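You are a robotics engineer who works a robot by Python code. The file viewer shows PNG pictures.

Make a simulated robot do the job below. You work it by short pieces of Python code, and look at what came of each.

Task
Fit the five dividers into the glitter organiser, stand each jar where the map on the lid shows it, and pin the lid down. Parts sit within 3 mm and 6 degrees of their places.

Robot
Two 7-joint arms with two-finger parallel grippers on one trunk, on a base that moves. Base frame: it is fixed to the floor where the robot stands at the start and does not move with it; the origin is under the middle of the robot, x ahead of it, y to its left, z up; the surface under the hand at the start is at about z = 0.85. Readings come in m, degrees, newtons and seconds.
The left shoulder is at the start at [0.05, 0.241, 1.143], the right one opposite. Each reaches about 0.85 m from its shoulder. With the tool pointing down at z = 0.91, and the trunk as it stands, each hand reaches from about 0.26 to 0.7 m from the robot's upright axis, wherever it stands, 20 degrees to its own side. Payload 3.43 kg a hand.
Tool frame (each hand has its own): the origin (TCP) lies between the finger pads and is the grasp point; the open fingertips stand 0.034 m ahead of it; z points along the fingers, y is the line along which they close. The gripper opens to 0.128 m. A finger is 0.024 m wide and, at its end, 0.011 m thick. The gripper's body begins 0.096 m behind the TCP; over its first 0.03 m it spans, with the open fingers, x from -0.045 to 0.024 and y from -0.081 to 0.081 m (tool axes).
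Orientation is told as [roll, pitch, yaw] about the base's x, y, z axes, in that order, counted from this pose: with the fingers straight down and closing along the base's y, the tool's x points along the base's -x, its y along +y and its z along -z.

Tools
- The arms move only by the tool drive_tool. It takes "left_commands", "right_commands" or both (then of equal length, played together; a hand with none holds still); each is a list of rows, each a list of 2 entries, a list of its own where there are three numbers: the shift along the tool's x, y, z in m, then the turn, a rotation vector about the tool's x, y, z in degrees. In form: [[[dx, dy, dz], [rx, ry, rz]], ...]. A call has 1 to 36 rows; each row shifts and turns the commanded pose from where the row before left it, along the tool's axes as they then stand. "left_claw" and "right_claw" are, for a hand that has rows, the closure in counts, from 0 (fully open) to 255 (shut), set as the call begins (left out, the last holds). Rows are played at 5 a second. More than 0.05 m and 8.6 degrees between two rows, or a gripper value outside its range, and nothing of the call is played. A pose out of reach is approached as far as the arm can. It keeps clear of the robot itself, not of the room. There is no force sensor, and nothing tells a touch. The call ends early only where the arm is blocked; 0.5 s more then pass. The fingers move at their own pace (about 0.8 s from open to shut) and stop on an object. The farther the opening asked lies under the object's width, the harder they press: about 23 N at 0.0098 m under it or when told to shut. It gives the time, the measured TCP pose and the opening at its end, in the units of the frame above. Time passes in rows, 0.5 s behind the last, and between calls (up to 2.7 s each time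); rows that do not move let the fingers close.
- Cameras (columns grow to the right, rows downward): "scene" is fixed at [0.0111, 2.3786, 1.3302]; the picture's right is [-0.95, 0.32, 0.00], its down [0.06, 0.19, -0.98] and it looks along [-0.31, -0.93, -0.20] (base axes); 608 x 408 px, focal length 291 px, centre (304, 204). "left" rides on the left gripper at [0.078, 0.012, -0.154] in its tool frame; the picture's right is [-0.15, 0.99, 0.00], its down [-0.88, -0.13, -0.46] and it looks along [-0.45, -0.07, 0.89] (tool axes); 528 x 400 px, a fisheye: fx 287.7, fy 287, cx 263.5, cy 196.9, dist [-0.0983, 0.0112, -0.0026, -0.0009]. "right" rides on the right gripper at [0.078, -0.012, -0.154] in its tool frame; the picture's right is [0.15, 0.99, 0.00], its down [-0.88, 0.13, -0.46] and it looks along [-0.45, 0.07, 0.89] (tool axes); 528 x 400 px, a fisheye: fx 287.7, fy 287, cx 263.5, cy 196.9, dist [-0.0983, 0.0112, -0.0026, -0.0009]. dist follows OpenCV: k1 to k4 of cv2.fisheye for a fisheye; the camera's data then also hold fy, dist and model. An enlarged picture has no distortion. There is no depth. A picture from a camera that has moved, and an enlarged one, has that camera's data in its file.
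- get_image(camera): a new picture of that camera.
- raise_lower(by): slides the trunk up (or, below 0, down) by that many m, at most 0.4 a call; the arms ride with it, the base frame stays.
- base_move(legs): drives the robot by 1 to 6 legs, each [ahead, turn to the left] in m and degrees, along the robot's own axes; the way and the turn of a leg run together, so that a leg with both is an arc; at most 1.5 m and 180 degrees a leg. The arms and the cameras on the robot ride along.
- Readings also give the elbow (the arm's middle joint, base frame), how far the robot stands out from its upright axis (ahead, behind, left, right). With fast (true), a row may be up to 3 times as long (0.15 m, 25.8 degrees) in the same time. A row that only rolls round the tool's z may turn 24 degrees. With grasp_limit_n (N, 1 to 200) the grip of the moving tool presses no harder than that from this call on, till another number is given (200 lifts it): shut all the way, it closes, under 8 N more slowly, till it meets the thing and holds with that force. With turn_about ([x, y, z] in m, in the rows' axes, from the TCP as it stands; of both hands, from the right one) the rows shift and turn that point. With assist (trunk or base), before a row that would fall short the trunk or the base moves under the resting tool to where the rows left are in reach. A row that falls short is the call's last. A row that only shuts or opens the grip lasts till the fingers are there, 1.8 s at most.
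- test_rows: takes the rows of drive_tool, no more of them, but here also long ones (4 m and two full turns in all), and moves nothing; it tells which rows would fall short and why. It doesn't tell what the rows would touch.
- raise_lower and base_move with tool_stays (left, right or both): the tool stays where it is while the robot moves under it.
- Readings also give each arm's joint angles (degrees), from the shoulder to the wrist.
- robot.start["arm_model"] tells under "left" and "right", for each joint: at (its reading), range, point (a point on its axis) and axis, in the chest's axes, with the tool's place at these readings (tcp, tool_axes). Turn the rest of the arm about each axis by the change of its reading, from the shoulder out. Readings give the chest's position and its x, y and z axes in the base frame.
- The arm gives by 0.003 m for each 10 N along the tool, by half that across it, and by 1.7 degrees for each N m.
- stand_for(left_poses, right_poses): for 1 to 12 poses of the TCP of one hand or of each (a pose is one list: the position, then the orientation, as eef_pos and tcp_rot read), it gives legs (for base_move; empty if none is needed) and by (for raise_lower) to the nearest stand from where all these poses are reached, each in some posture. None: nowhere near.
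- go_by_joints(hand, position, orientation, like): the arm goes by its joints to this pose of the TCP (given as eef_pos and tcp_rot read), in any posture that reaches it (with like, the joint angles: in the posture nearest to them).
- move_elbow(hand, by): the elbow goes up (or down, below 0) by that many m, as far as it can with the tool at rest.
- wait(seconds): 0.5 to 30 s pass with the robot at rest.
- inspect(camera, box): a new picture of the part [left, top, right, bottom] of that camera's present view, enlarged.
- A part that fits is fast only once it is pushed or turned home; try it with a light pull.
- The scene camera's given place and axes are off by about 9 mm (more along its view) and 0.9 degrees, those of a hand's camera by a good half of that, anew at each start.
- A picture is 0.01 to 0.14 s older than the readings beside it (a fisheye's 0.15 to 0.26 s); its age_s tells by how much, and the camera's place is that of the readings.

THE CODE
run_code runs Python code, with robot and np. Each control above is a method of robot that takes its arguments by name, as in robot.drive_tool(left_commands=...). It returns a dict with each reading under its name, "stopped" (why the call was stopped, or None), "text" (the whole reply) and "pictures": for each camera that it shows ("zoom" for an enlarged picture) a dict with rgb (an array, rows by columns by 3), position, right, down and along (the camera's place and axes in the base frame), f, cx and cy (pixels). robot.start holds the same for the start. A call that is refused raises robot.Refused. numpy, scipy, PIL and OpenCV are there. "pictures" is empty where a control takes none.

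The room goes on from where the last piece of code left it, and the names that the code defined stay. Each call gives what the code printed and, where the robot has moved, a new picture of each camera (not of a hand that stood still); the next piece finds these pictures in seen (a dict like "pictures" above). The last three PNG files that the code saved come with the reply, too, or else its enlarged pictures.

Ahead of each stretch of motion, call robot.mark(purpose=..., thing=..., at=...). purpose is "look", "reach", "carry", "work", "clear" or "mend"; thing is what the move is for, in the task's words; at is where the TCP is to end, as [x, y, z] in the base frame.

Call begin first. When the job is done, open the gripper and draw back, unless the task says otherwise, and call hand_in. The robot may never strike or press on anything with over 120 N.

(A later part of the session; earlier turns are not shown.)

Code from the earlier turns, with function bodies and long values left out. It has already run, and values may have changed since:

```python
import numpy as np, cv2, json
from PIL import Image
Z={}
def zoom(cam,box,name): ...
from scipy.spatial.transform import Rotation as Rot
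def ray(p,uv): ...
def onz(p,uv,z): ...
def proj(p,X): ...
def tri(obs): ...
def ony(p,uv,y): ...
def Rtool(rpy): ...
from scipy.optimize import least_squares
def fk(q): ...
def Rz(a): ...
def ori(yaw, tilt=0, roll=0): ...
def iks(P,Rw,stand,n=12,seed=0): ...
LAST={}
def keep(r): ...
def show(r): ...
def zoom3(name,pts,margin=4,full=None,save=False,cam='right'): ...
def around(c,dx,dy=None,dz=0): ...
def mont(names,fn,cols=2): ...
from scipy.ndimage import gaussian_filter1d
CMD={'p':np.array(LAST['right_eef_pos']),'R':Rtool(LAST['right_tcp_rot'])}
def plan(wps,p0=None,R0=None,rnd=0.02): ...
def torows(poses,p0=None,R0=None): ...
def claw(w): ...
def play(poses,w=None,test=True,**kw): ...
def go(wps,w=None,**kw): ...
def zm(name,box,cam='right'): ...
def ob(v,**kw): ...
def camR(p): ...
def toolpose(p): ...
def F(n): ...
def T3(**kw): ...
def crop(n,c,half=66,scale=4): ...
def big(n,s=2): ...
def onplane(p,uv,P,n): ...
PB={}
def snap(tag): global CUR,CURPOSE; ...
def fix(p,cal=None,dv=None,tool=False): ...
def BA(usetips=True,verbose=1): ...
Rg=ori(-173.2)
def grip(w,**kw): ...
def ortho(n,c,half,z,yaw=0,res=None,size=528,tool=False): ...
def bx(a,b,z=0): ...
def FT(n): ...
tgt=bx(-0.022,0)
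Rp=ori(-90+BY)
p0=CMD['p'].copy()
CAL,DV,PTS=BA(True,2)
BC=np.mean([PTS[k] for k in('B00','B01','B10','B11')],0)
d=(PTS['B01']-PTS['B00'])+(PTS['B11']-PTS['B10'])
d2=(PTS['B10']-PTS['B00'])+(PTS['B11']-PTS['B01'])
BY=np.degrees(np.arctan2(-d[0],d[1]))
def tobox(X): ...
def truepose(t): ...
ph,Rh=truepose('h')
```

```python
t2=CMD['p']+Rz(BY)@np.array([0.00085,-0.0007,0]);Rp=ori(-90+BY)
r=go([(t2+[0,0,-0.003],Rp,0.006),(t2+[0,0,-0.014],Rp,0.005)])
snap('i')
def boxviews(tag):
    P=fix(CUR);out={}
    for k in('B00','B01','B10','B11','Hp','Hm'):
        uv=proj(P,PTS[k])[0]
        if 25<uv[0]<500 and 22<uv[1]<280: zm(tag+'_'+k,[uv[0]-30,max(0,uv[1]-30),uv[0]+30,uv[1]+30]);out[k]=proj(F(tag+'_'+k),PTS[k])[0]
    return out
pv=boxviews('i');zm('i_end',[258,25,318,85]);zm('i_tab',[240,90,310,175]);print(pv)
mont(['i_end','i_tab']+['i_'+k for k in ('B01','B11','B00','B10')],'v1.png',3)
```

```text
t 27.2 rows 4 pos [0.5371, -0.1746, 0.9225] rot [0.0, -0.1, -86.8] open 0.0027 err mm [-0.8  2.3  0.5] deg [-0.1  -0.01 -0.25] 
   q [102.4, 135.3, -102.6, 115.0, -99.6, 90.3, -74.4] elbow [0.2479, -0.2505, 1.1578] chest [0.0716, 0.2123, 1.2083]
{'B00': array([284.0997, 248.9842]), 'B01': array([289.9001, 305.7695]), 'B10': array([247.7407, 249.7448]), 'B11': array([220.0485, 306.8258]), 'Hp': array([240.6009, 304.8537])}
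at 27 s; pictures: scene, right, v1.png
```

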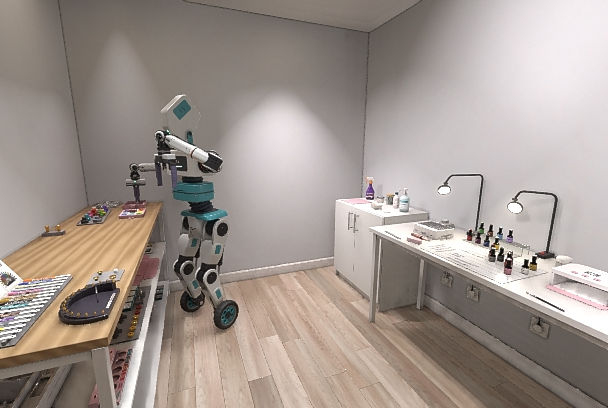

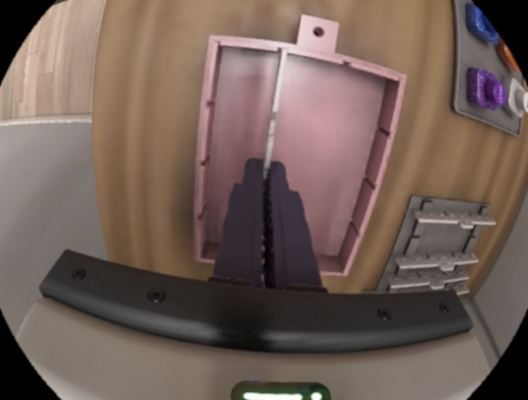

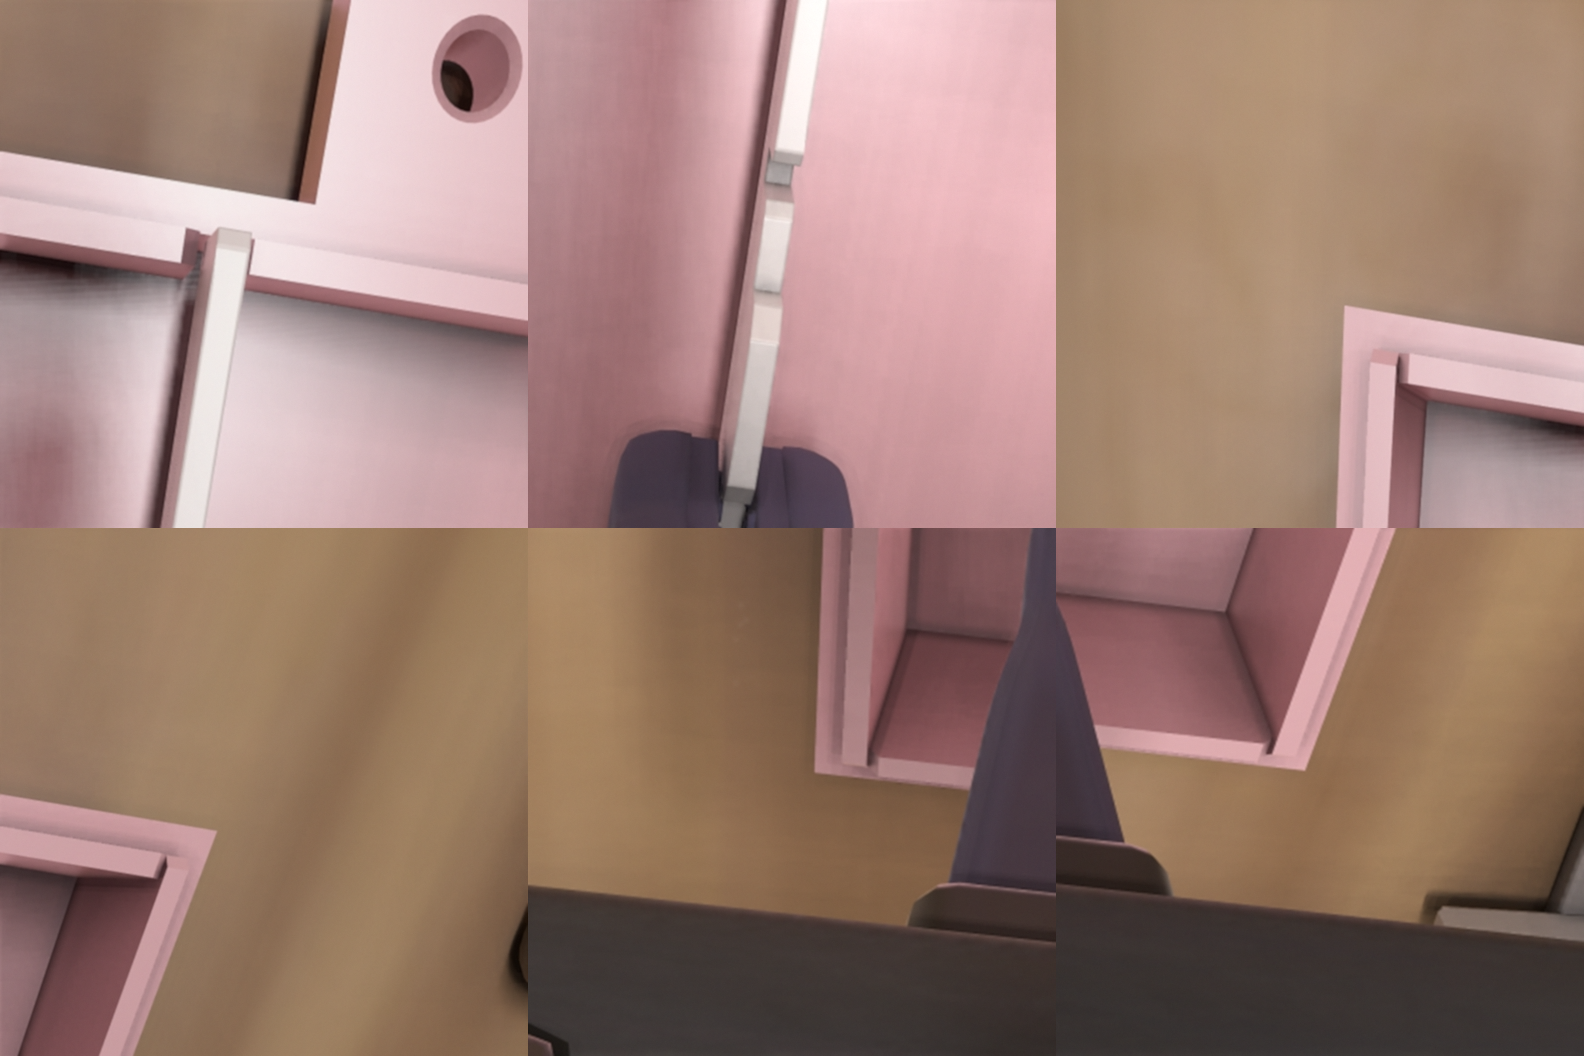

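```python
from scipy.ndimage import map_coordinates
HX,HY=0.0713,0.09326
def samp(p,X):
    uv=proj(p,X.reshape(-1,3));im=p['rgb'].astype(np.float32)
    v=np.stack([map_coordinates(im[...,c],[uv[:,1]-0.5,uv[:,0]-0.5],order=1,mode='nearest') for c in range(3)],1)
    ok=(uv[:,0]>2)&(uv[:,0]<im.shape[1]-2)&(uv[:,1]>2)&(uv[:,1]<im.shape[0]-2)
    return v.reshape(X.shape[:-1]+(3,)),ok.reshape(X.shape[:-1])
def edgefind(p,P,n,rng=0.002,along=0.001):
    t=np.cross([0,0,1.],n);s=np.arange(-rng,rng+1e-9,0.00005);a=np.linspace(-along,along,7)
    X=P[None,None]+s[:,None,None]*n+a[None,:,None]*t
    v,ok=samp(p,X)
    if not ok.all(): return None
    v=v.mean(1);gr=np.linalg.norm(gaussian_filter1d(v,2.5,axis=0,order=1,mode='nearest'),axis=1)
    i=int(np.argmax(gr))
    if i<8 or i>len(s)-9: return None
    di=0.5*(gr[i-1]-gr[i+1])/(gr[i-1]-2*gr[i]+gr[i+1]-1e-9)
    return s[i]+di*0.00005,gr[i],v[i-8],v[i+8]
def ispink(c): return c[0]>135 and c[0]>c[1]+4 and c[2]>c[1]-9 and c[0]>=c[2]
def rectsamples(hx,hy,ear=0.016):
    E=[]
    for sg in(1,-1):
        for b in np.arange(-hy+0.003,hy-0.002,0.004): E.append(((sg*hx,b),(sg,0)))
        for a in np.arange(-hx+0.003,hx-0.002,0.004):
            if abs(a)>ear: E.append(((a,sg*hy),(0,sg)))
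    return E
def tiles(tag,pts,size=95):
    uv=proj(fix(CUR),pts);m=(uv[:,0]>30)&(uv[:,0]<500)&(uv[:,1]>8)&(uv[:,1]<290);uv=uv[m];names=[]
    while len(uv):
        s=uv[np.argmin(uv[:,0]+uv[:,1])];near=uv[np.abs(uv-s).max(1)<size-14]
        while (near.max(0)-near.min(0)).max()>size-12: near=near[np.argsort(np.abs(near-s).max(1))[:-1]]
        c=(near.max(0)+near.min(0))/2;h=max((near.max(0)-near.min(0)).max()/2+6,25)
        n='%s_t%d'%(tag,len(names));zm(n,[max(0,c[0]-h),max(0,c[1]-h),min(528,c[0]+h),min(400,c[1]+h)]);names.append(n)
        uv=uv[np.abs(uv-c).max(1)>h-5]
    return names
def boxfit(tag,names=None,quiet=False):
    """true tool pose = commanded + dv, from the ledge outline; the box's frame is held fixed"""
    A=Rz(BY);E=rectsamples(HX,HY)
    for sg in (1,-1):
        for a in (-.008,-.003,.003,.008): E.append(((a,sg*0.1173),(0,sg)))
        for b in (.099,.104,.109,.114):
            for s2 in (1,-1): E.append(((s2*0.01295,sg*b),(s2,0)))
    P=np.array([bx(a,b) for (a,b),_ in E]);N=np.array([A@[n[0],n[1],0] for _,n in E])
    if names is None: names=tiles(tag,P)
    dv=np.zeros(6)
    for it,rng in enumerate((0.0028,0.0014)):
        M=[]
        for n in names:
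            p=fix(Z[n],dv=dv);uv=proj(p,P)
            for k in np.where((uv>0).all(1)&(uv<528).all(1))[0]:
                e=edgefind(p,P[k],N[k],rng)
                if e and e[1]>1.2 and ispink(e[2]) and e[2].sum()>e[3].sum(): M.append((n,proj(p,P[k]+N[k]*e[0])[0],k))
        by={n:[m for m in M if m[0]==n] for n in names}
        def res(d):
            o=[]
            for n,l in by.items():
                if not l: continue
                p=fix(Z[n],dv=d);uv=np.array([m[1] for m in l]);ks=[m[2] for m in l]
                D=np.outer((uv[:,0]-p['cx'])/p['f'],p['right'])+np.outer((uv[:,1]-p['cy'])/p['f'],p['down'])+p['along']
                X=p['position']+D*((BC[2]-p['position'][2])/D[:,2])[:,None]
                o.append(((X-P[ks])*N[ks]).sum(1)/0.00015)
            return np.concatenate(o)
        s=least_squares(lambda d:np.r_[res(d),d[:3]/0.003,d[3:5]/0.0006,d[5]/0.004],dv,x_scale=1e-3,loss='cauchy');dv=s.x
    rr=res(dv)*0.15;DV[tag]=dv
    if not quiet: print('boxfit',tag,'n',len(rr),'inl',int((abs(rr)<0.3).sum()),'rms %.2f'%np.sqrt(np.mean(rr[abs(rr)<0.3]**2)),'dv mm',np.round(dv[:3]*1000,2),'deg',np.round(np.degrees(dv[3:]),2))
    return dv
boxfit('h',['h_NL','h_NR','h_ear','h_FL','h_FR','h_end']);boxfit('i')
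for t in 'hi':
    p_,R__=truepose(t);print(t,[np.round(tobox(p_+R__@[0.0005+s*0.0888,0,0.0445])*1000,2) for s in (1,-1)])
for uv,z in [((259,165),0.0244),((254,200),0.0244),((262,151),0.023),((251,218),0.023),((237,342),0.014),((214,488),0.014)]: print(uv,onz(FT('i_tab'),uv,z)*1000)
```

```text
boxfit h n 122 inl 121 rms 0.03 dv mm [-0.13  0.13 -0.67] deg [ 0.    0.17 -0.06]
boxfit i n 176 inl 174 rms 0.03 dv mm [ 0.13 -0.19  0.52] deg [ 0.03  0.07 -0.18]
h [array([-22.7 ,  89.52,  11.09]), array([-23.06, -88.08,  11.05])]
i [array([-21.43,  88.5 ,  -1.69]), array([-21.98, -89.1 ,  -1.78])]
(259, 165) [46.0022 -0.002  24.4   ]
(254, 200) [42.395   0.0632 24.4   ]
(262, 151) [47.6698 -0.0179 23.    ]
(251, 218) [40.791  -0.0402 23.    ]
(237, 342) [29.9949 -0.0305 14.    ]
(214, 488) [13.8362  0.048  14.    ]
at 27 s; pictures: 116_zoom.png, 117_zoom.png, 118_zoom.png
```

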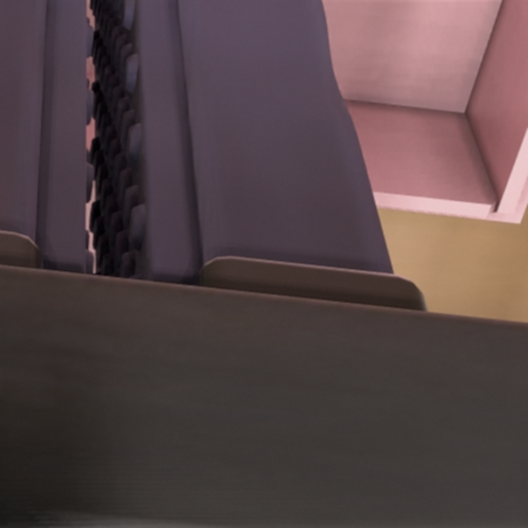

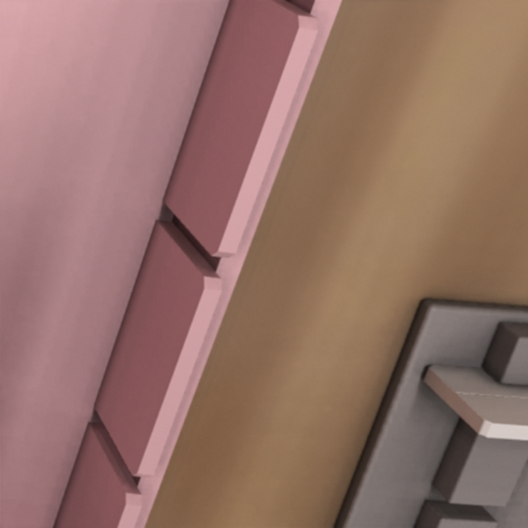

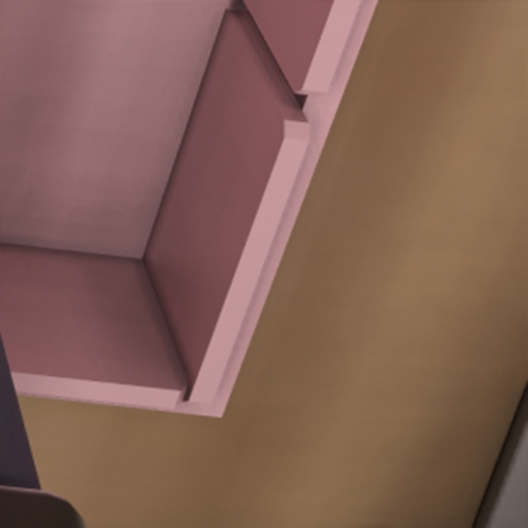

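```python
def blank(): Image.fromarray(np.zeros((8,8,3),np.uint8)).save('x.png')
t3=CMD['p']+Rz(BY)@np.array([-0.0003,0.0005,0]);t3[2]=0.9000
robot.mark(purpose='work',thing='long divider',at=list(t3))
r=go([(t3+[0,0,0.018],Rp,0.005),(t3,Rp,0.005)])
snap('j');boxfit('j');zm('j_end',[258,25,318,85]);zm('j_tab',[240,90,310,175]);mont(['j_end','j_tab'],'v1.png')
p_,R__=truepose('j');print([np.round(tobox(p_+R__@[0.0002+s*0.089,0,0.0445])*1000,2) for s in (1,-1)])
```

```text
t 28.6 rows 6 pos [0.5355, -0.1752, 0.8998] rot [0.0, -0.1, -86.8] open 0.0027 err mm [-2.1  1.2 -0.2] deg [-0.1  -0.01 -0.25] 
   q [103.7, 135.4, -107.1, 114.2, -102.0, 87.3, -74.6] elbow [0.2459, -0.2519, 1.1555] chest [0.0735, 0.2118, 1.2084]
boxfit j n 158 inl 158 rms 0.03 dv mm [ 0.05 -0.07  2.76] deg [ 0.01  0.03 -0.16]
[array([-21.81,  89.01, -21.48]), array([-22.29, -88.99, -21.52])]
at 29 s; pictures: scene, right, v1.png
```

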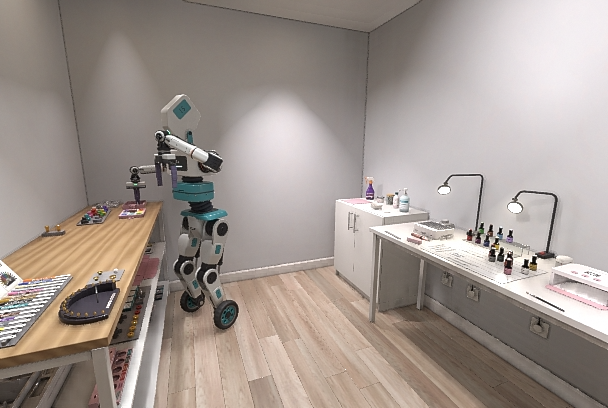

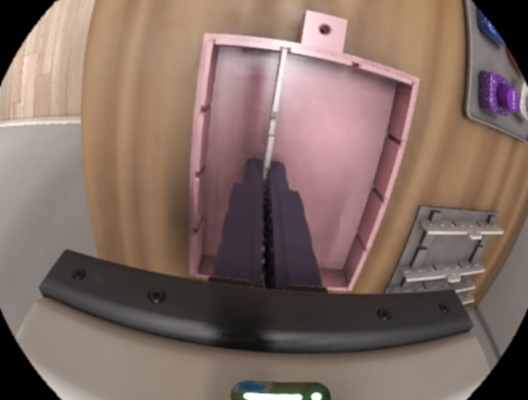

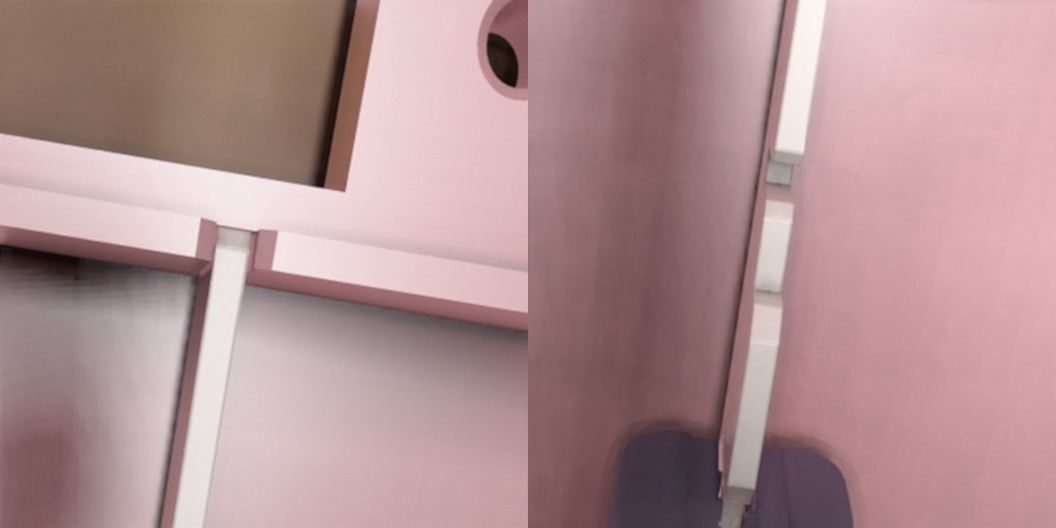

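```python
print(tobox(T3(e_boxF=(137,314),i_B00=(379,101),h_FL=(195,253),d_box=(110,351))[0])*1000,T3(e_boxF=(137,314),i_B00=(379,101),h_FL=(195,253),d_box=(110,351))[1])
for n,uv in [('h_FR',(221,311)),('i_B10',(170,83)),('i_B00',(379,101)),('e_boxF',(137,314))]:
    print(n,tobox(onplane(F(n),uv,bx(0,-0.08635),Rz(BY)[:,1]))*1000)
zm('j_slot',[365,105,420,160]);zm('j_wall',[360,150,410,215]);zm('j_div',[255,70,300,125]);mont(['j_slot','j_wall','j_div'],'v1.png',3)
```

```text
[-64.1019 -85.8948 -21.1858] [0.34, 0.16, 0.15, 0.46]
h_FR [ 64.6986 -86.35   -22.0366]
i_B10 [ 64.5211 -86.35   -22.2184]
i_B00 [-64.3017 -86.35   -22.0073]
e_boxF [-64.603  -86.35   -21.4017]
at 29 s; pictures: v1.png
```

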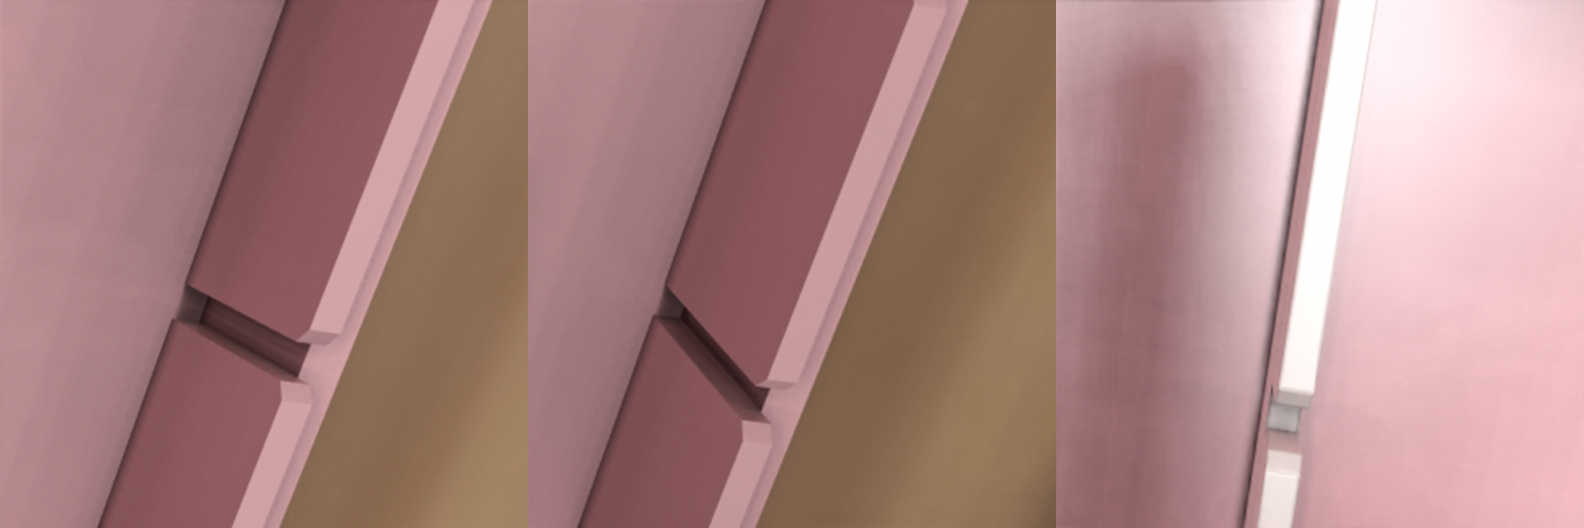

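```python
robot.mark(purpose='work',thing='long divider',at=[t3[0],t3[1],0.9045])
r=go([(t3+[0,0,-0.003],Rp,0.003)])
snap('k');boxfit('k');zm('k_end',[258,25,318,85])
p_,R__=truepose('k');print([np.round(tobox(p_+R__@[0.0002+s*0.089,0,0.0445])*1000,2) for s in (1,-1)])
r=go([(t3+[0,0,0.0048],Rp,0.005)])
snap('l');boxfit('l');zm('l_end',[258,25,318,85]);zm('l_tab',[240,90,310,175]);mont(['k_end','l_end','l_tab'],'v1.png',3)
p_,R__=truepose('l');print([np.round(tobox(p_+R__@[0.0002+s*0.089,0,0.0445])*1000,2) for s in (1,-1)])
```

```text
t 29.4 rows 3 pos [0.5354, -0.175, 0.8997] rot [0.1, -0.1, -86.8] open 0.0027 err mm [-2.2  1.4  2.7] deg [-0.09 -0.11 -0.25] 
   q [103.6, 135.4, -107.2, 114.1, -102.0, 87.1, -74.7] elbow [0.2459, -0.2519, 1.1555] chest [0.0718, 0.2122, 1.2094]
boxfit k n 174 inl 174 rms 0.03 dv mm [ 0.05 -0.35  3.91] deg [ 0.01  0.01 -0.16]
[array([-21.81,  88.72, -23.34]), array([-22.3 , -89.28, -23.36])]
t 30.3 rows 3 pos [0.5376, -0.174, 0.9031] rot [0.1, -0.1, -86.8] open 0.0027 err mm [ 0.   2.4 -1.7] deg [-0.09 -0.11 -0.25] 
   q [103.1, 135.4, -106.1, 114.4, -101.4, 87.6, -74.5] elbow [0.2464, -0.2532, 1.1566] chest [0.0735, 0.2117, 1.2102]
boxfit l n 165 inl 165 rms 0.04 dv mm [ 0.16 -0.16 -0.56] deg [-0.   -0.01 -0.19]
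[array([-21.62,  88.9 , -20.02]), array([-22.2 , -89.1 , -20.01])]
at 30 s; pictures: scene, right, v1.png
```

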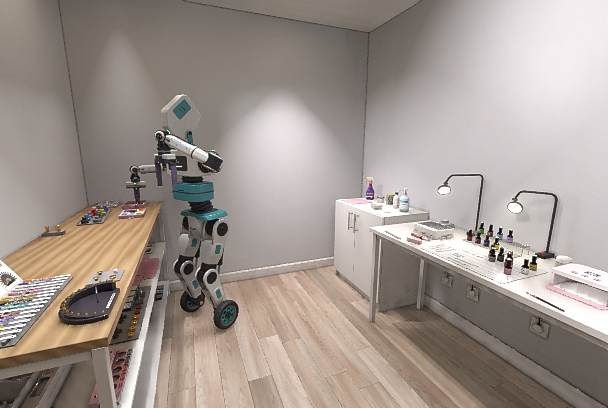

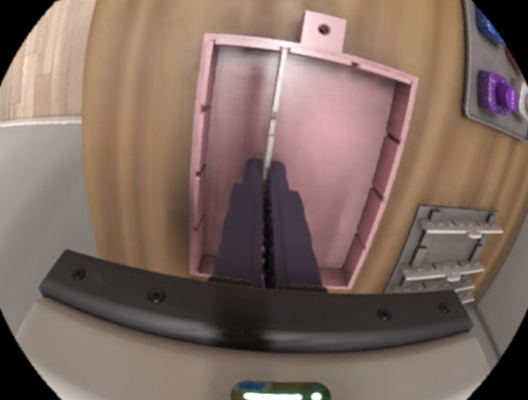

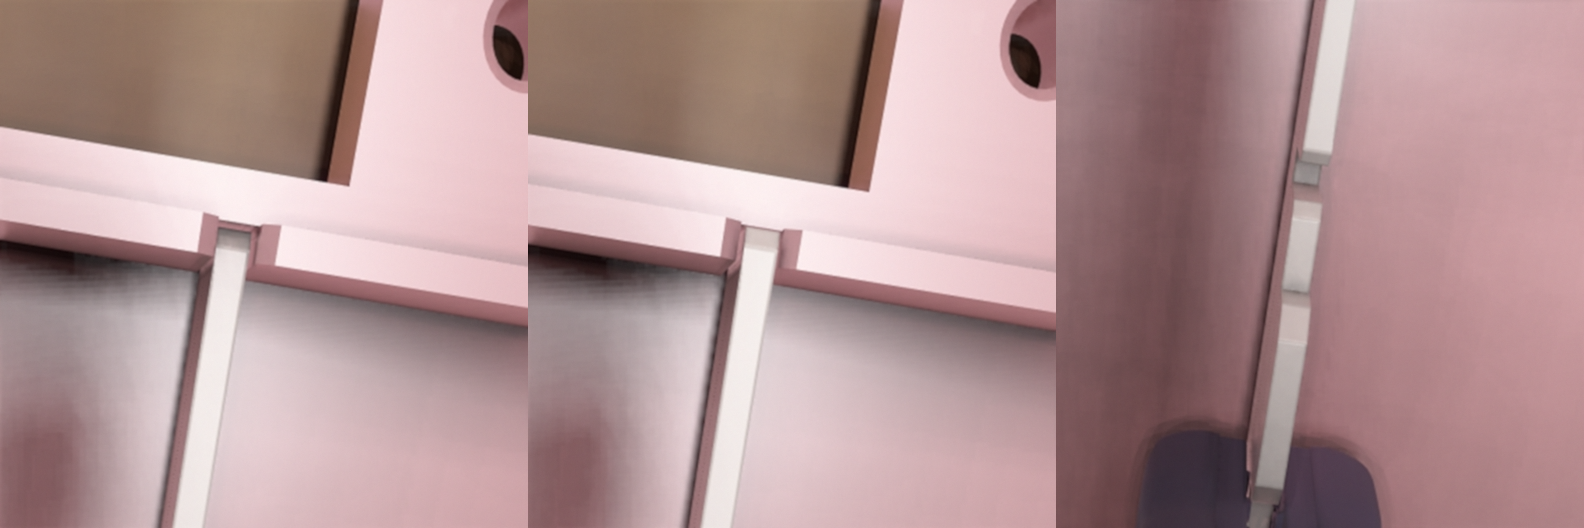

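```python
for t,q in dict(h=[102.5,135.5,-100.2,115.8,-98.7,92.6,-74.2],i=[102.4,135.3,-102.6,115.0,-99.6,90.3,-74.4],j=[103.7,135.4,-107.1,114.2,-102.0,87.3,-74.6],k=[103.6,135.4,-107.2,114.1,-102.0,87.1,-74.7],l=[103.1,135.4,-106.1,114.4,-101.4,87.6,-74.5]).items():
    print(t,Rz(38.3)@fk(np.array(q))[0]+[0.0716,0.2123,1.2085],PB[t][0],truepose(t)[0])
# divider in the hand, in each stored tile that shows the tab
ims=[]
for t in 'ijkl':
    best=None
    for n in [k for k in Z if k.startswith(t+'_t') or k==t+'_full']:
        uv=proj(FT(n),[[0.012,0,0.014],[0.05,0,0.023]])
        if (uv>0).all() and (uv<Z[n]['rgb'].shape[0]).all() and (best is None or Z[n]['f']>Z[best]['f']): best=n
    print(t,best);ims.append(ortho(best,(0.03,0),0.025,0.018,tool=True,size=400))
mont(ims,'v1.png',4)
mont([ortho(t+'_full',(0.73,-0.1),0.1,0.86,size=400) for t in 'ijkl'],'v2.png',4)
```

```text
h [ 0.5355 -0.173   0.9351] [ 0.537  -0.1762  0.936 ] [ 0.5369 -0.1761  0.9353]
i [ 0.5367 -0.174   0.9221] [ 0.5379 -0.1769  0.922 ] [ 0.5381 -0.1771  0.9225]
j [ 0.5369 -0.1738  0.8997] [ 0.5376 -0.1764  0.9   ] [ 0.5376 -0.1765  0.9028]
k [ 0.5368 -0.1742  0.899 ] [ 0.5376 -0.1764  0.897 ] [ 0.5376 -0.1767  0.9009]
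l [ 0.5369 -0.1741  0.9043] [ 0.5376 -0.1764  0.9048] [ 0.5378 -0.1765  0.9042]
i i_tab
j j_tab
k k_full
l l_tab
at 30 s; pictures: v1.png, v2.png
```

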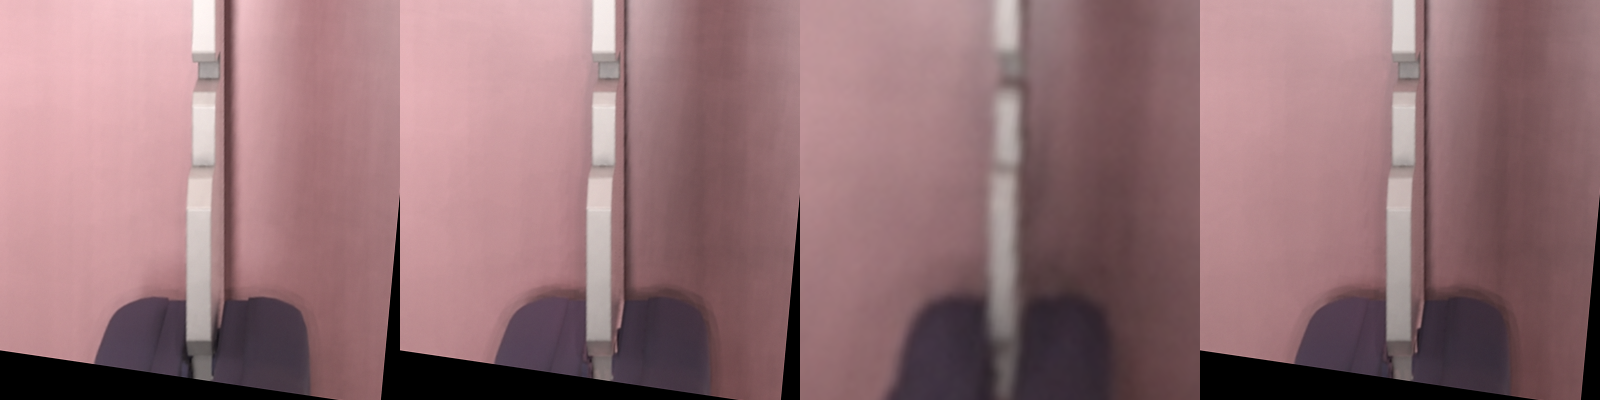

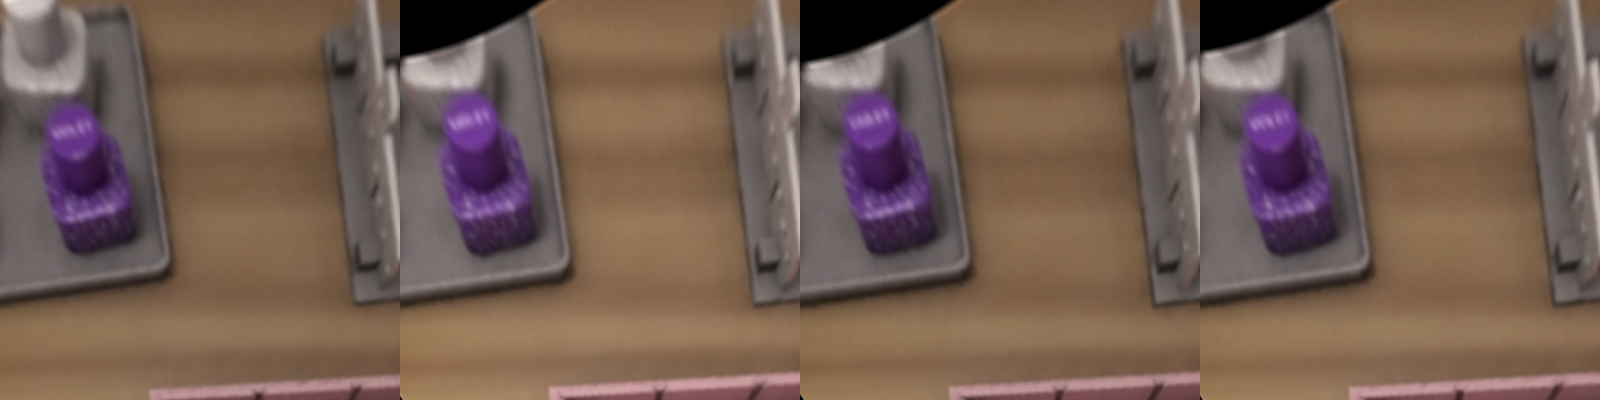

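```python
robot.mark(purpose='work',thing='long divider',at=[t3[0],t3[1],0.894])
r=go([(t3+[0,0,-0.006],Rp,0.004)])
snap('m');boxfit('m');zm('m_end',[258,25,318,85]);zm('m_tab',[240,90,310,175]);mont(['m_end','m_tab','l_tab'],'v1.png',3)
p_,R__=truepose('m');print([np.round(tobox(p_+R__@[0.0002+s*0.089,0,0.0445])*1000,2) for s in (1,-1)])
def fkp(r=None):
    r=r or LAST;A=np.array(r['chest axes']).T;return A@fk(np.array(r['right_joint angles']))[0]+np.array(r['chest position'])
print(fkp(),p_,LAST['chest axes'])
```

```text
t 31.3 rows 4 pos [0.5364, -0.1761, 0.9005] rot [0.1, -0.1, -86.8] open 0.0027 err mm [-1.2  0.3  6.5] deg [-0.09 -0.11 -0.25] 
   q [104.7, 135.6, -107.8, 113.9, -102.6, 87.5, -74.9] elbow [0.2466, -0.2502, 1.1505] chest [0.0724, 0.2123, 1.211]
boxfit m n 172 inl 172 rms 0.03 dv mm [ 0.05 -0.16  6.89] deg [ 0.02 -0.   -0.16]
[array([-21.79,  88.92, -23.33]), array([-22.27, -89.08, -23.39])]
[ 0.5376 -0.1756  0.9003] [ 0.5376 -0.1765  0.9009] [[0.786, 0.6183, 0.0005], [-0.6183, 0.786, -0.0015], [-0.0013, 0.0009, 1.0]]
at 31 s; pictures: scene, right, v1.png
```

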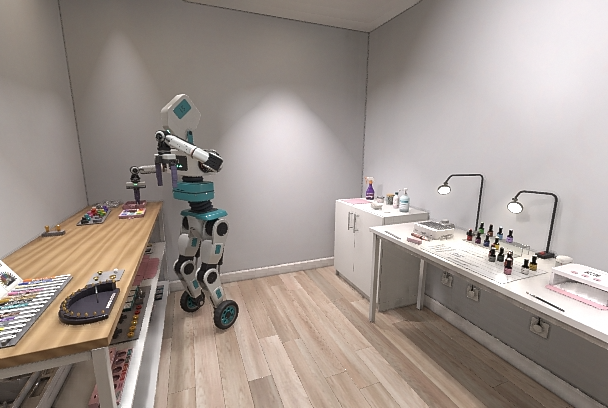

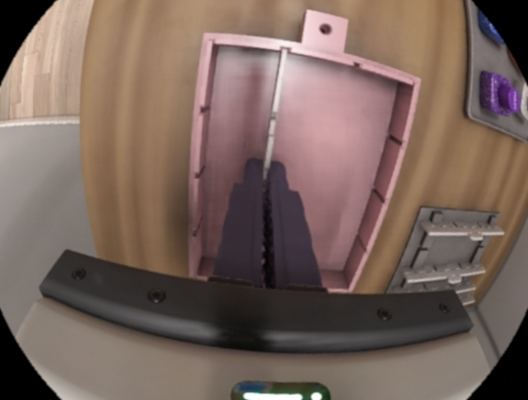

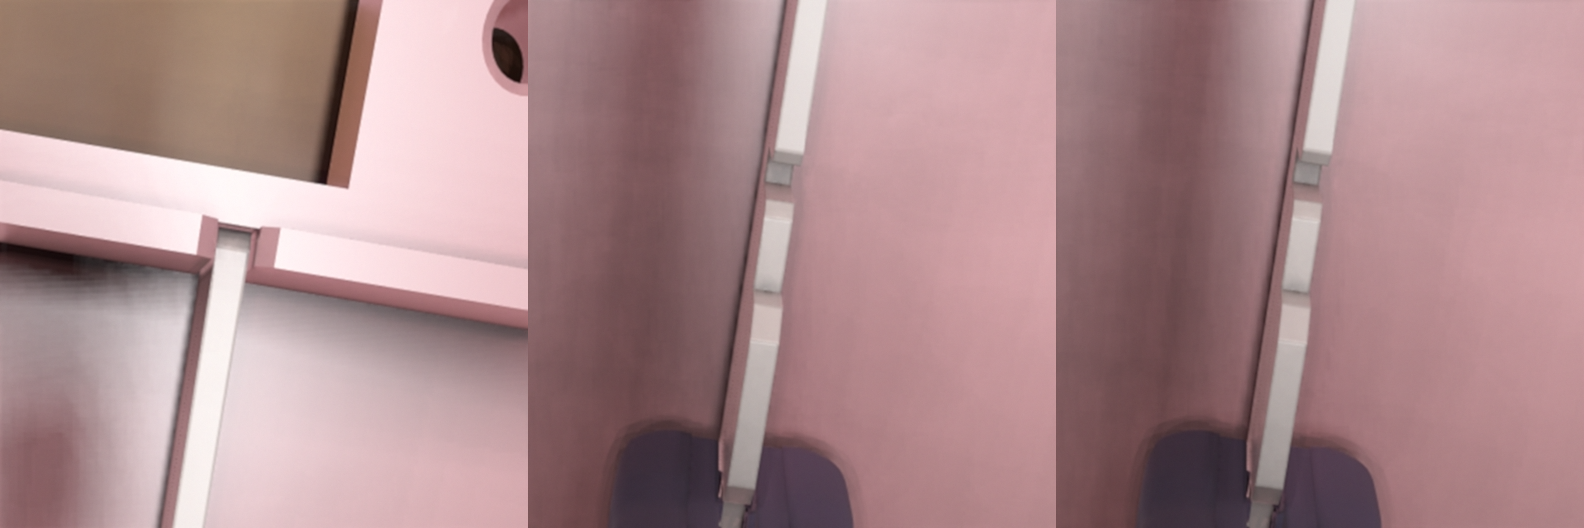

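```python
def go(wps,w=None,hold=1,**kw):
    ps=plan(wps);return play(ps+[ps[-1]]*hold,w,**kw)
r=go([(t3+[0,0,0.003],Rp,0.005)],hold=2)
snap('n');boxfit('n');zm('n_end',[258,25,318,85]);zm('n_tab',[240,90,310,175]);mont(['n_end','n_tab','m_tab'],'v1.png',3)
p_,R__=truepose('n');print([np.round(tobox(p_+R__@[0.0002+s*0.089,0,0.0445])*1000,2) for s in (1,-1)],fkp(),p_)
```

```text
t 32.4 rows 5 pos [0.5369, -0.1746, 0.9022] rot [0.0, -0.1, -86.8] open 0.0027 err mm [-0.7  1.8 -0.8] deg [-0.1  -0.01 -0.25] 
   q [104.2, 135.5, -107.0, 114.2, -102.1, 87.8, -74.7] elbow [0.2458, -0.2552, 1.1543] chest [0.0716, 0.2108, 1.2081]
boxfit n n 160 inl 159 rms 0.03 dv mm [ 0.34 -0.13  0.3 ] deg [ 0.05  0.08 -0.19]
[array([-21.51,  88.96, -20.87]), array([-22.08, -89.04, -21.04])] [ 0.5365 -0.176   0.9003] [ 0.5379 -0.1765  0.9033]
at 32 s; pictures: scene, v1.png
```

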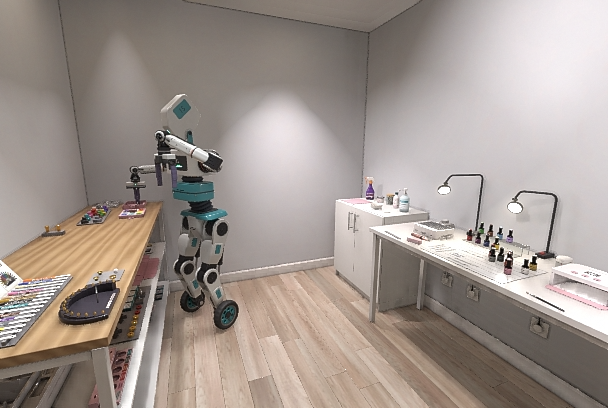

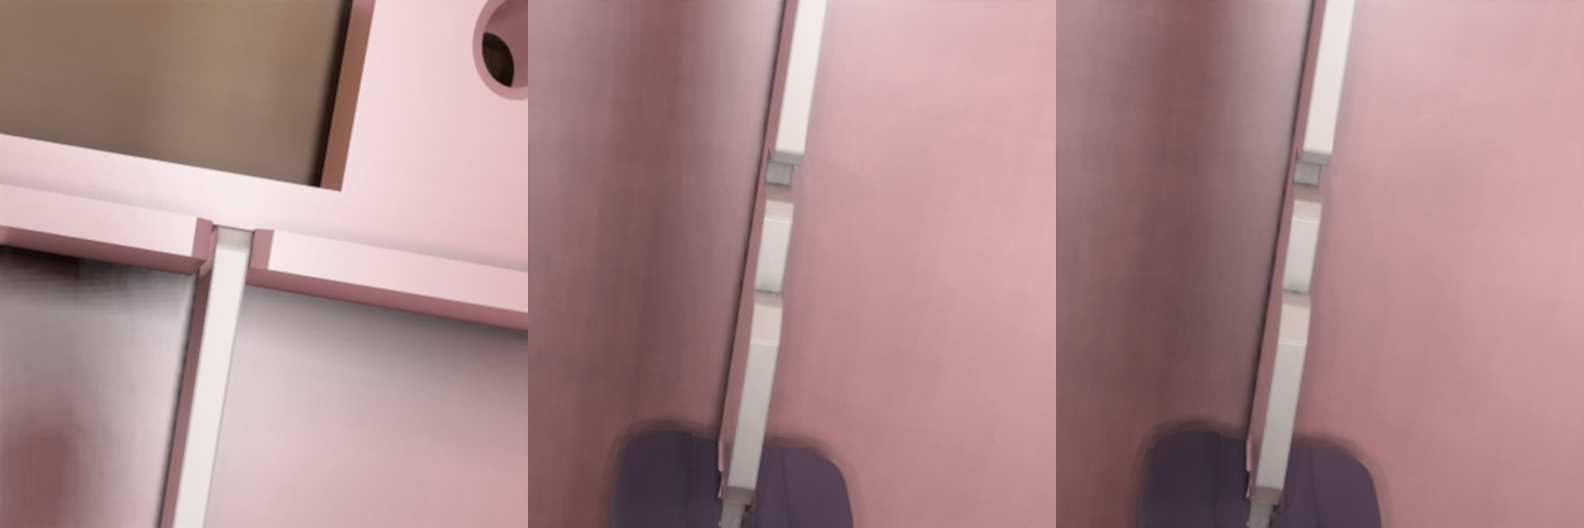

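```python
robot.mark(purpose='work',thing='long divider',at=[t3[0],t3[1],0.899])
r=go([(t3+[0,0,-0.001],Rp,0.005)],hold=0)
robot.mark(purpose='clear',thing='long divider',at=[t3[0],t3[1],0.945])
r=grip(0.02)
r=go([(t3+[0,0,0.045],Rp,0.02)],hold=0)
ry=6.75;ex=Rz(ry)[:,0];ey=Rz(ry)[:,1]
C2=(PTS['D2p']+PTS['D2m'])/2;C2[2]=0.8787
C5=C2-ey*0.0838;print(C2,C5,PTS['D5p']-ex*0.0883)
R5=ori(-90+ry,12)
def tcp_for(tip,Rm): return np.array(tip)-Rm[:,2]*0.034
h5=tcp_for(C5+[0,0,0.030],R5)
robot.mark(purpose='reach',thing='long divider',at=list(h5))
r=go([(np.array([0.66,-0.235,0.96]),ori(-85,7),0.04),(h5,R5,0.035)],w=0.076,hold=2)
snap('o')
```

```text
t 33.0 rows 2 pos [0.5357, -0.1761, 0.8989] rot [0.0, -0.1, -86.8] open 0.0027 err mm [-1.9  0.3 -0.1] deg [-0.1  -0.01 -0.25] 
   q [104.2, 135.5, -107.5, 114.0, -102.3, 87.4, -74.7] elbow [0.2455, -0.2521, 1.154] chest [0.0712, 0.211, 1.2082]
t 33.8 rows 1 pos [0.5363, -0.1766, 0.8978] rot [0.0, -0.1, -86.8] open 0.0195 err mm [-1.3 -0.2 -1.2] deg [-0.1  -0.01 -0.25] 
   q [104.2, 135.5, -107.9, 114.0, -102.5, 87.1, -74.7] elbow [0.2479, -0.2516, 1.1549] chest [0.0714, 0.211, 1.2081]
t 35.0 rows 4 pos [0.5354, -0.1743, 0.9452] rot [0.1, -0.1, -86.8] open 0.0195 err mm [-2.2  2.1  0.2] deg [-0.09 -0.11 -0.25] 
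   q [102.7, 135.4, -98.8, 115.8, -98.1, 94.0, -74.3] elbow [0.2479, -0.2529, 1.1632] chest [0.0714, 0.2109, 1.2083]
[ 0.7578 -0.2128  0.8787] [ 0.7676 -0.296   0.8787] [ 0.7675 -0.2961  0.8765]
t 37.3 rows 10 pos [0.7666, -0.2884, 0.9417] rot [-0.1, -11.8, -83.3] open 0.076 err mm [-0.2  0.6 -0.3] deg [ 0.19  0.12 -0.07] 
   q [98.4, 90.0, -108.0, 44.1, -94.6, 80.6, -103.2] elbow [0.4697, -0.179, 1.2072] chest [0.072, 0.2118, 1.209]
at 37 s; pictures: scene, right
```

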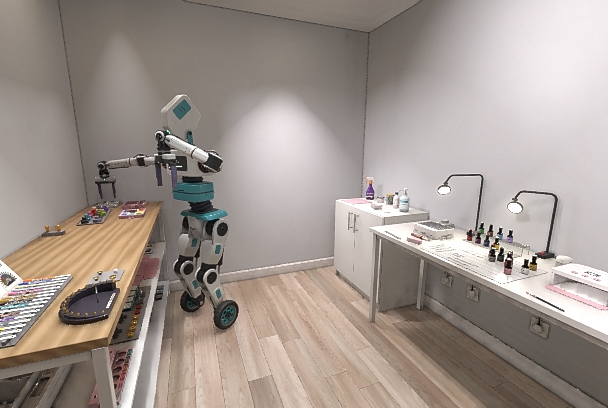

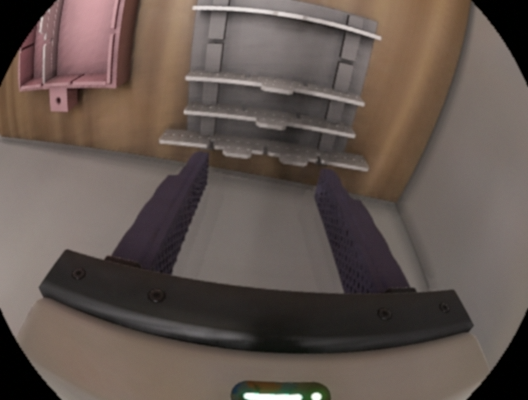

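```python
zm('o_L',[150,105,270,185]);zm('o_R',[260,110,380,190]);zm('o_C',[205,115,325,195]);zm('o_box',[15,10,135,120])
mont(['o_L','o_R','o_C','o_box'],'v1.png')
zoom('scene',[80,150,135,225],'s_o')
```

```text
s_o (408, 608, 3) {'position': array([0.0111, 2.3786, 1.3302]), 'right': array([-0.9489,  0.3156,  0.    ]), 'down': array([ 0.0634,  0.1906, -0.9796]), 'along': array([-0.3091, -0.9296, -0.2009]), 'f': 1581.5, 'cx': 1373.0, 'cy': 293.8, 'age_s': 0.095}
at 37 s; pictures: v1.png, s_o.png
```

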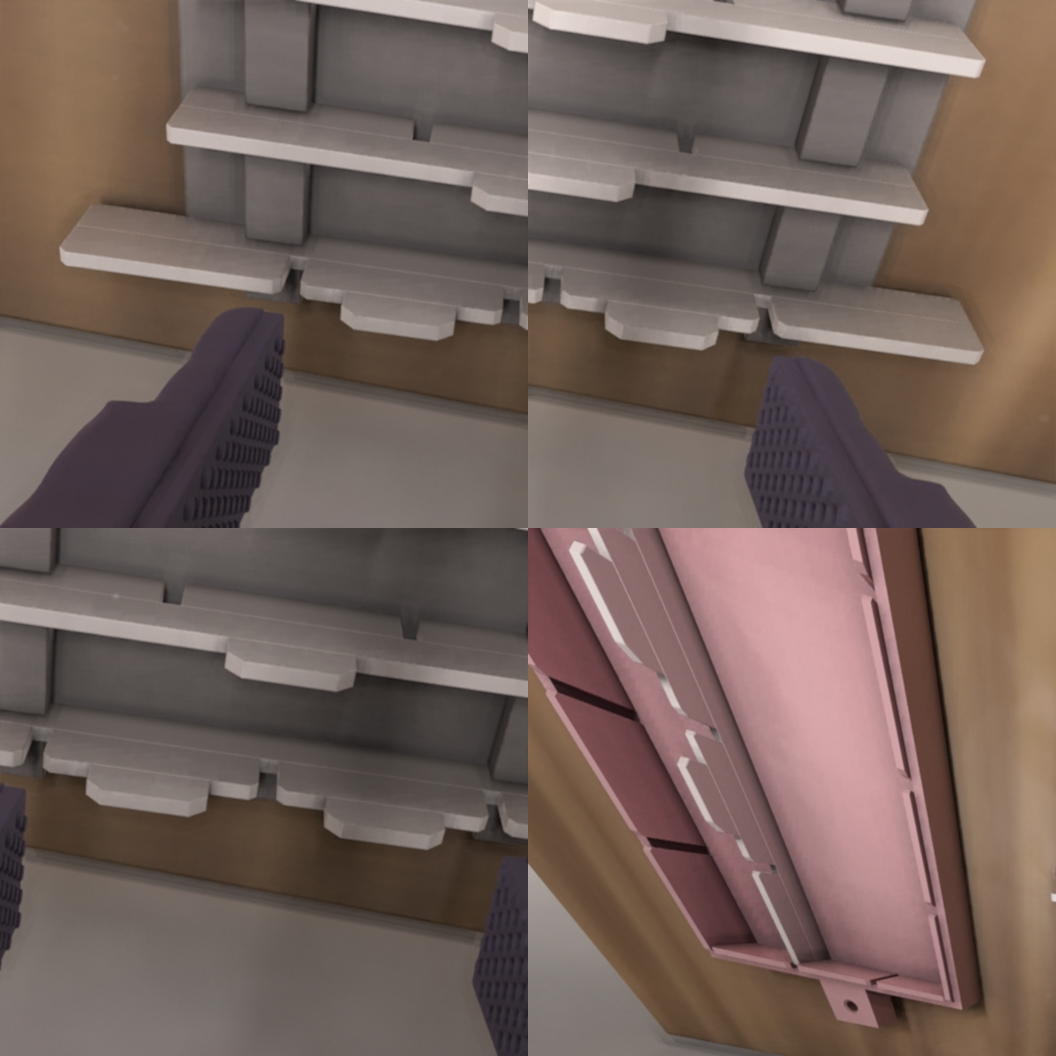

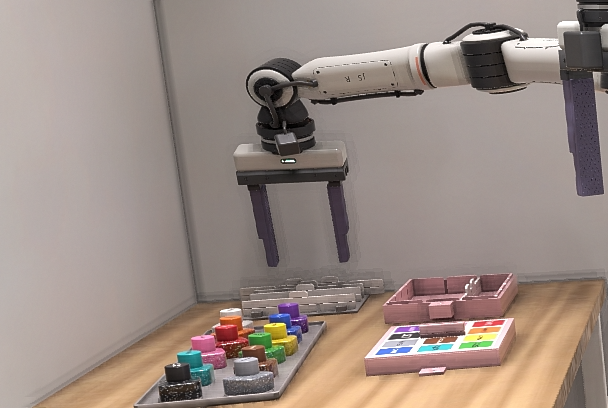

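```python
def longprof():
    h=[(0,-11),(1.8,-11),(1.8,-1.4),(3.2,0),(11,0),(11,6),(14,9),(30,9),(33,6),(33,0),(40.8,0),(42.2,-1.4),(42.2,-11),(45.8,-11),(45.8,-1.4),(47.2,0),(87.7,0),(89.1,-1.4),(89.1,-20.6),(87.7,-22),(0,-22)]
    return np.array(h+[(-a,b) for a,b in h[::-1]])/1000
def shortprof():
    h=[(0,9),(8,9),(11,6),(11,0),(65.7,0),(67.1,-1.4),(67.1,-20.6),(65.7,-22),(25.2,-22),(23.8,-20.6),(23.8,-11),(20.2,-11),(20.2,-20.6),(18.8,-22),(0,-22)]
    return np.array(h+[(-a,b) for a,b in h[::-1]])/1000
def divlines(C,A,prof):
    return [np.array([C+A@[a,s*0.0015,b] for a,b in prof]) for s in (1,-1)]
def overlay(p,lines,s=2,cols=((0,255,0),(255,0,0))):
    im=cv2.resize(p['rgb'],None,fx=s,fy=s,interpolation=cv2.INTER_CUBIC)
    for i,l in enumerate(lines):
        uv=proj(p,l)*s-0.5;cv2.polylines(im,[np.round(uv*16).astype(np.int32)],False,cols[i%len(cols)],1,cv2.LINE_AA,4)
    return im
boxfit('o',['o_box'])
DVo=DV.pop('o')
Ln=divlines(C5,Rz(ry),longprof())
mont([overlay(F('o_L'),Ln)[300:760],overlay(F('o_R'),Ln)[360:820]],'v1.png',1)
Ln2=divlines(bx(-0.022,0),Rz(BY+90),longprof())
mont([overlay(fix(Z['o_box'],dv=DVo),Ln2)],'v2.png',1)
```

```text
boxfit o n 71 inl 64 rms 0.11 dv mm [-1.71  0.37  1.16] deg [ 0.01 -0.02  0.04]
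at 37 s; pictures: v1.png, v2.png
```

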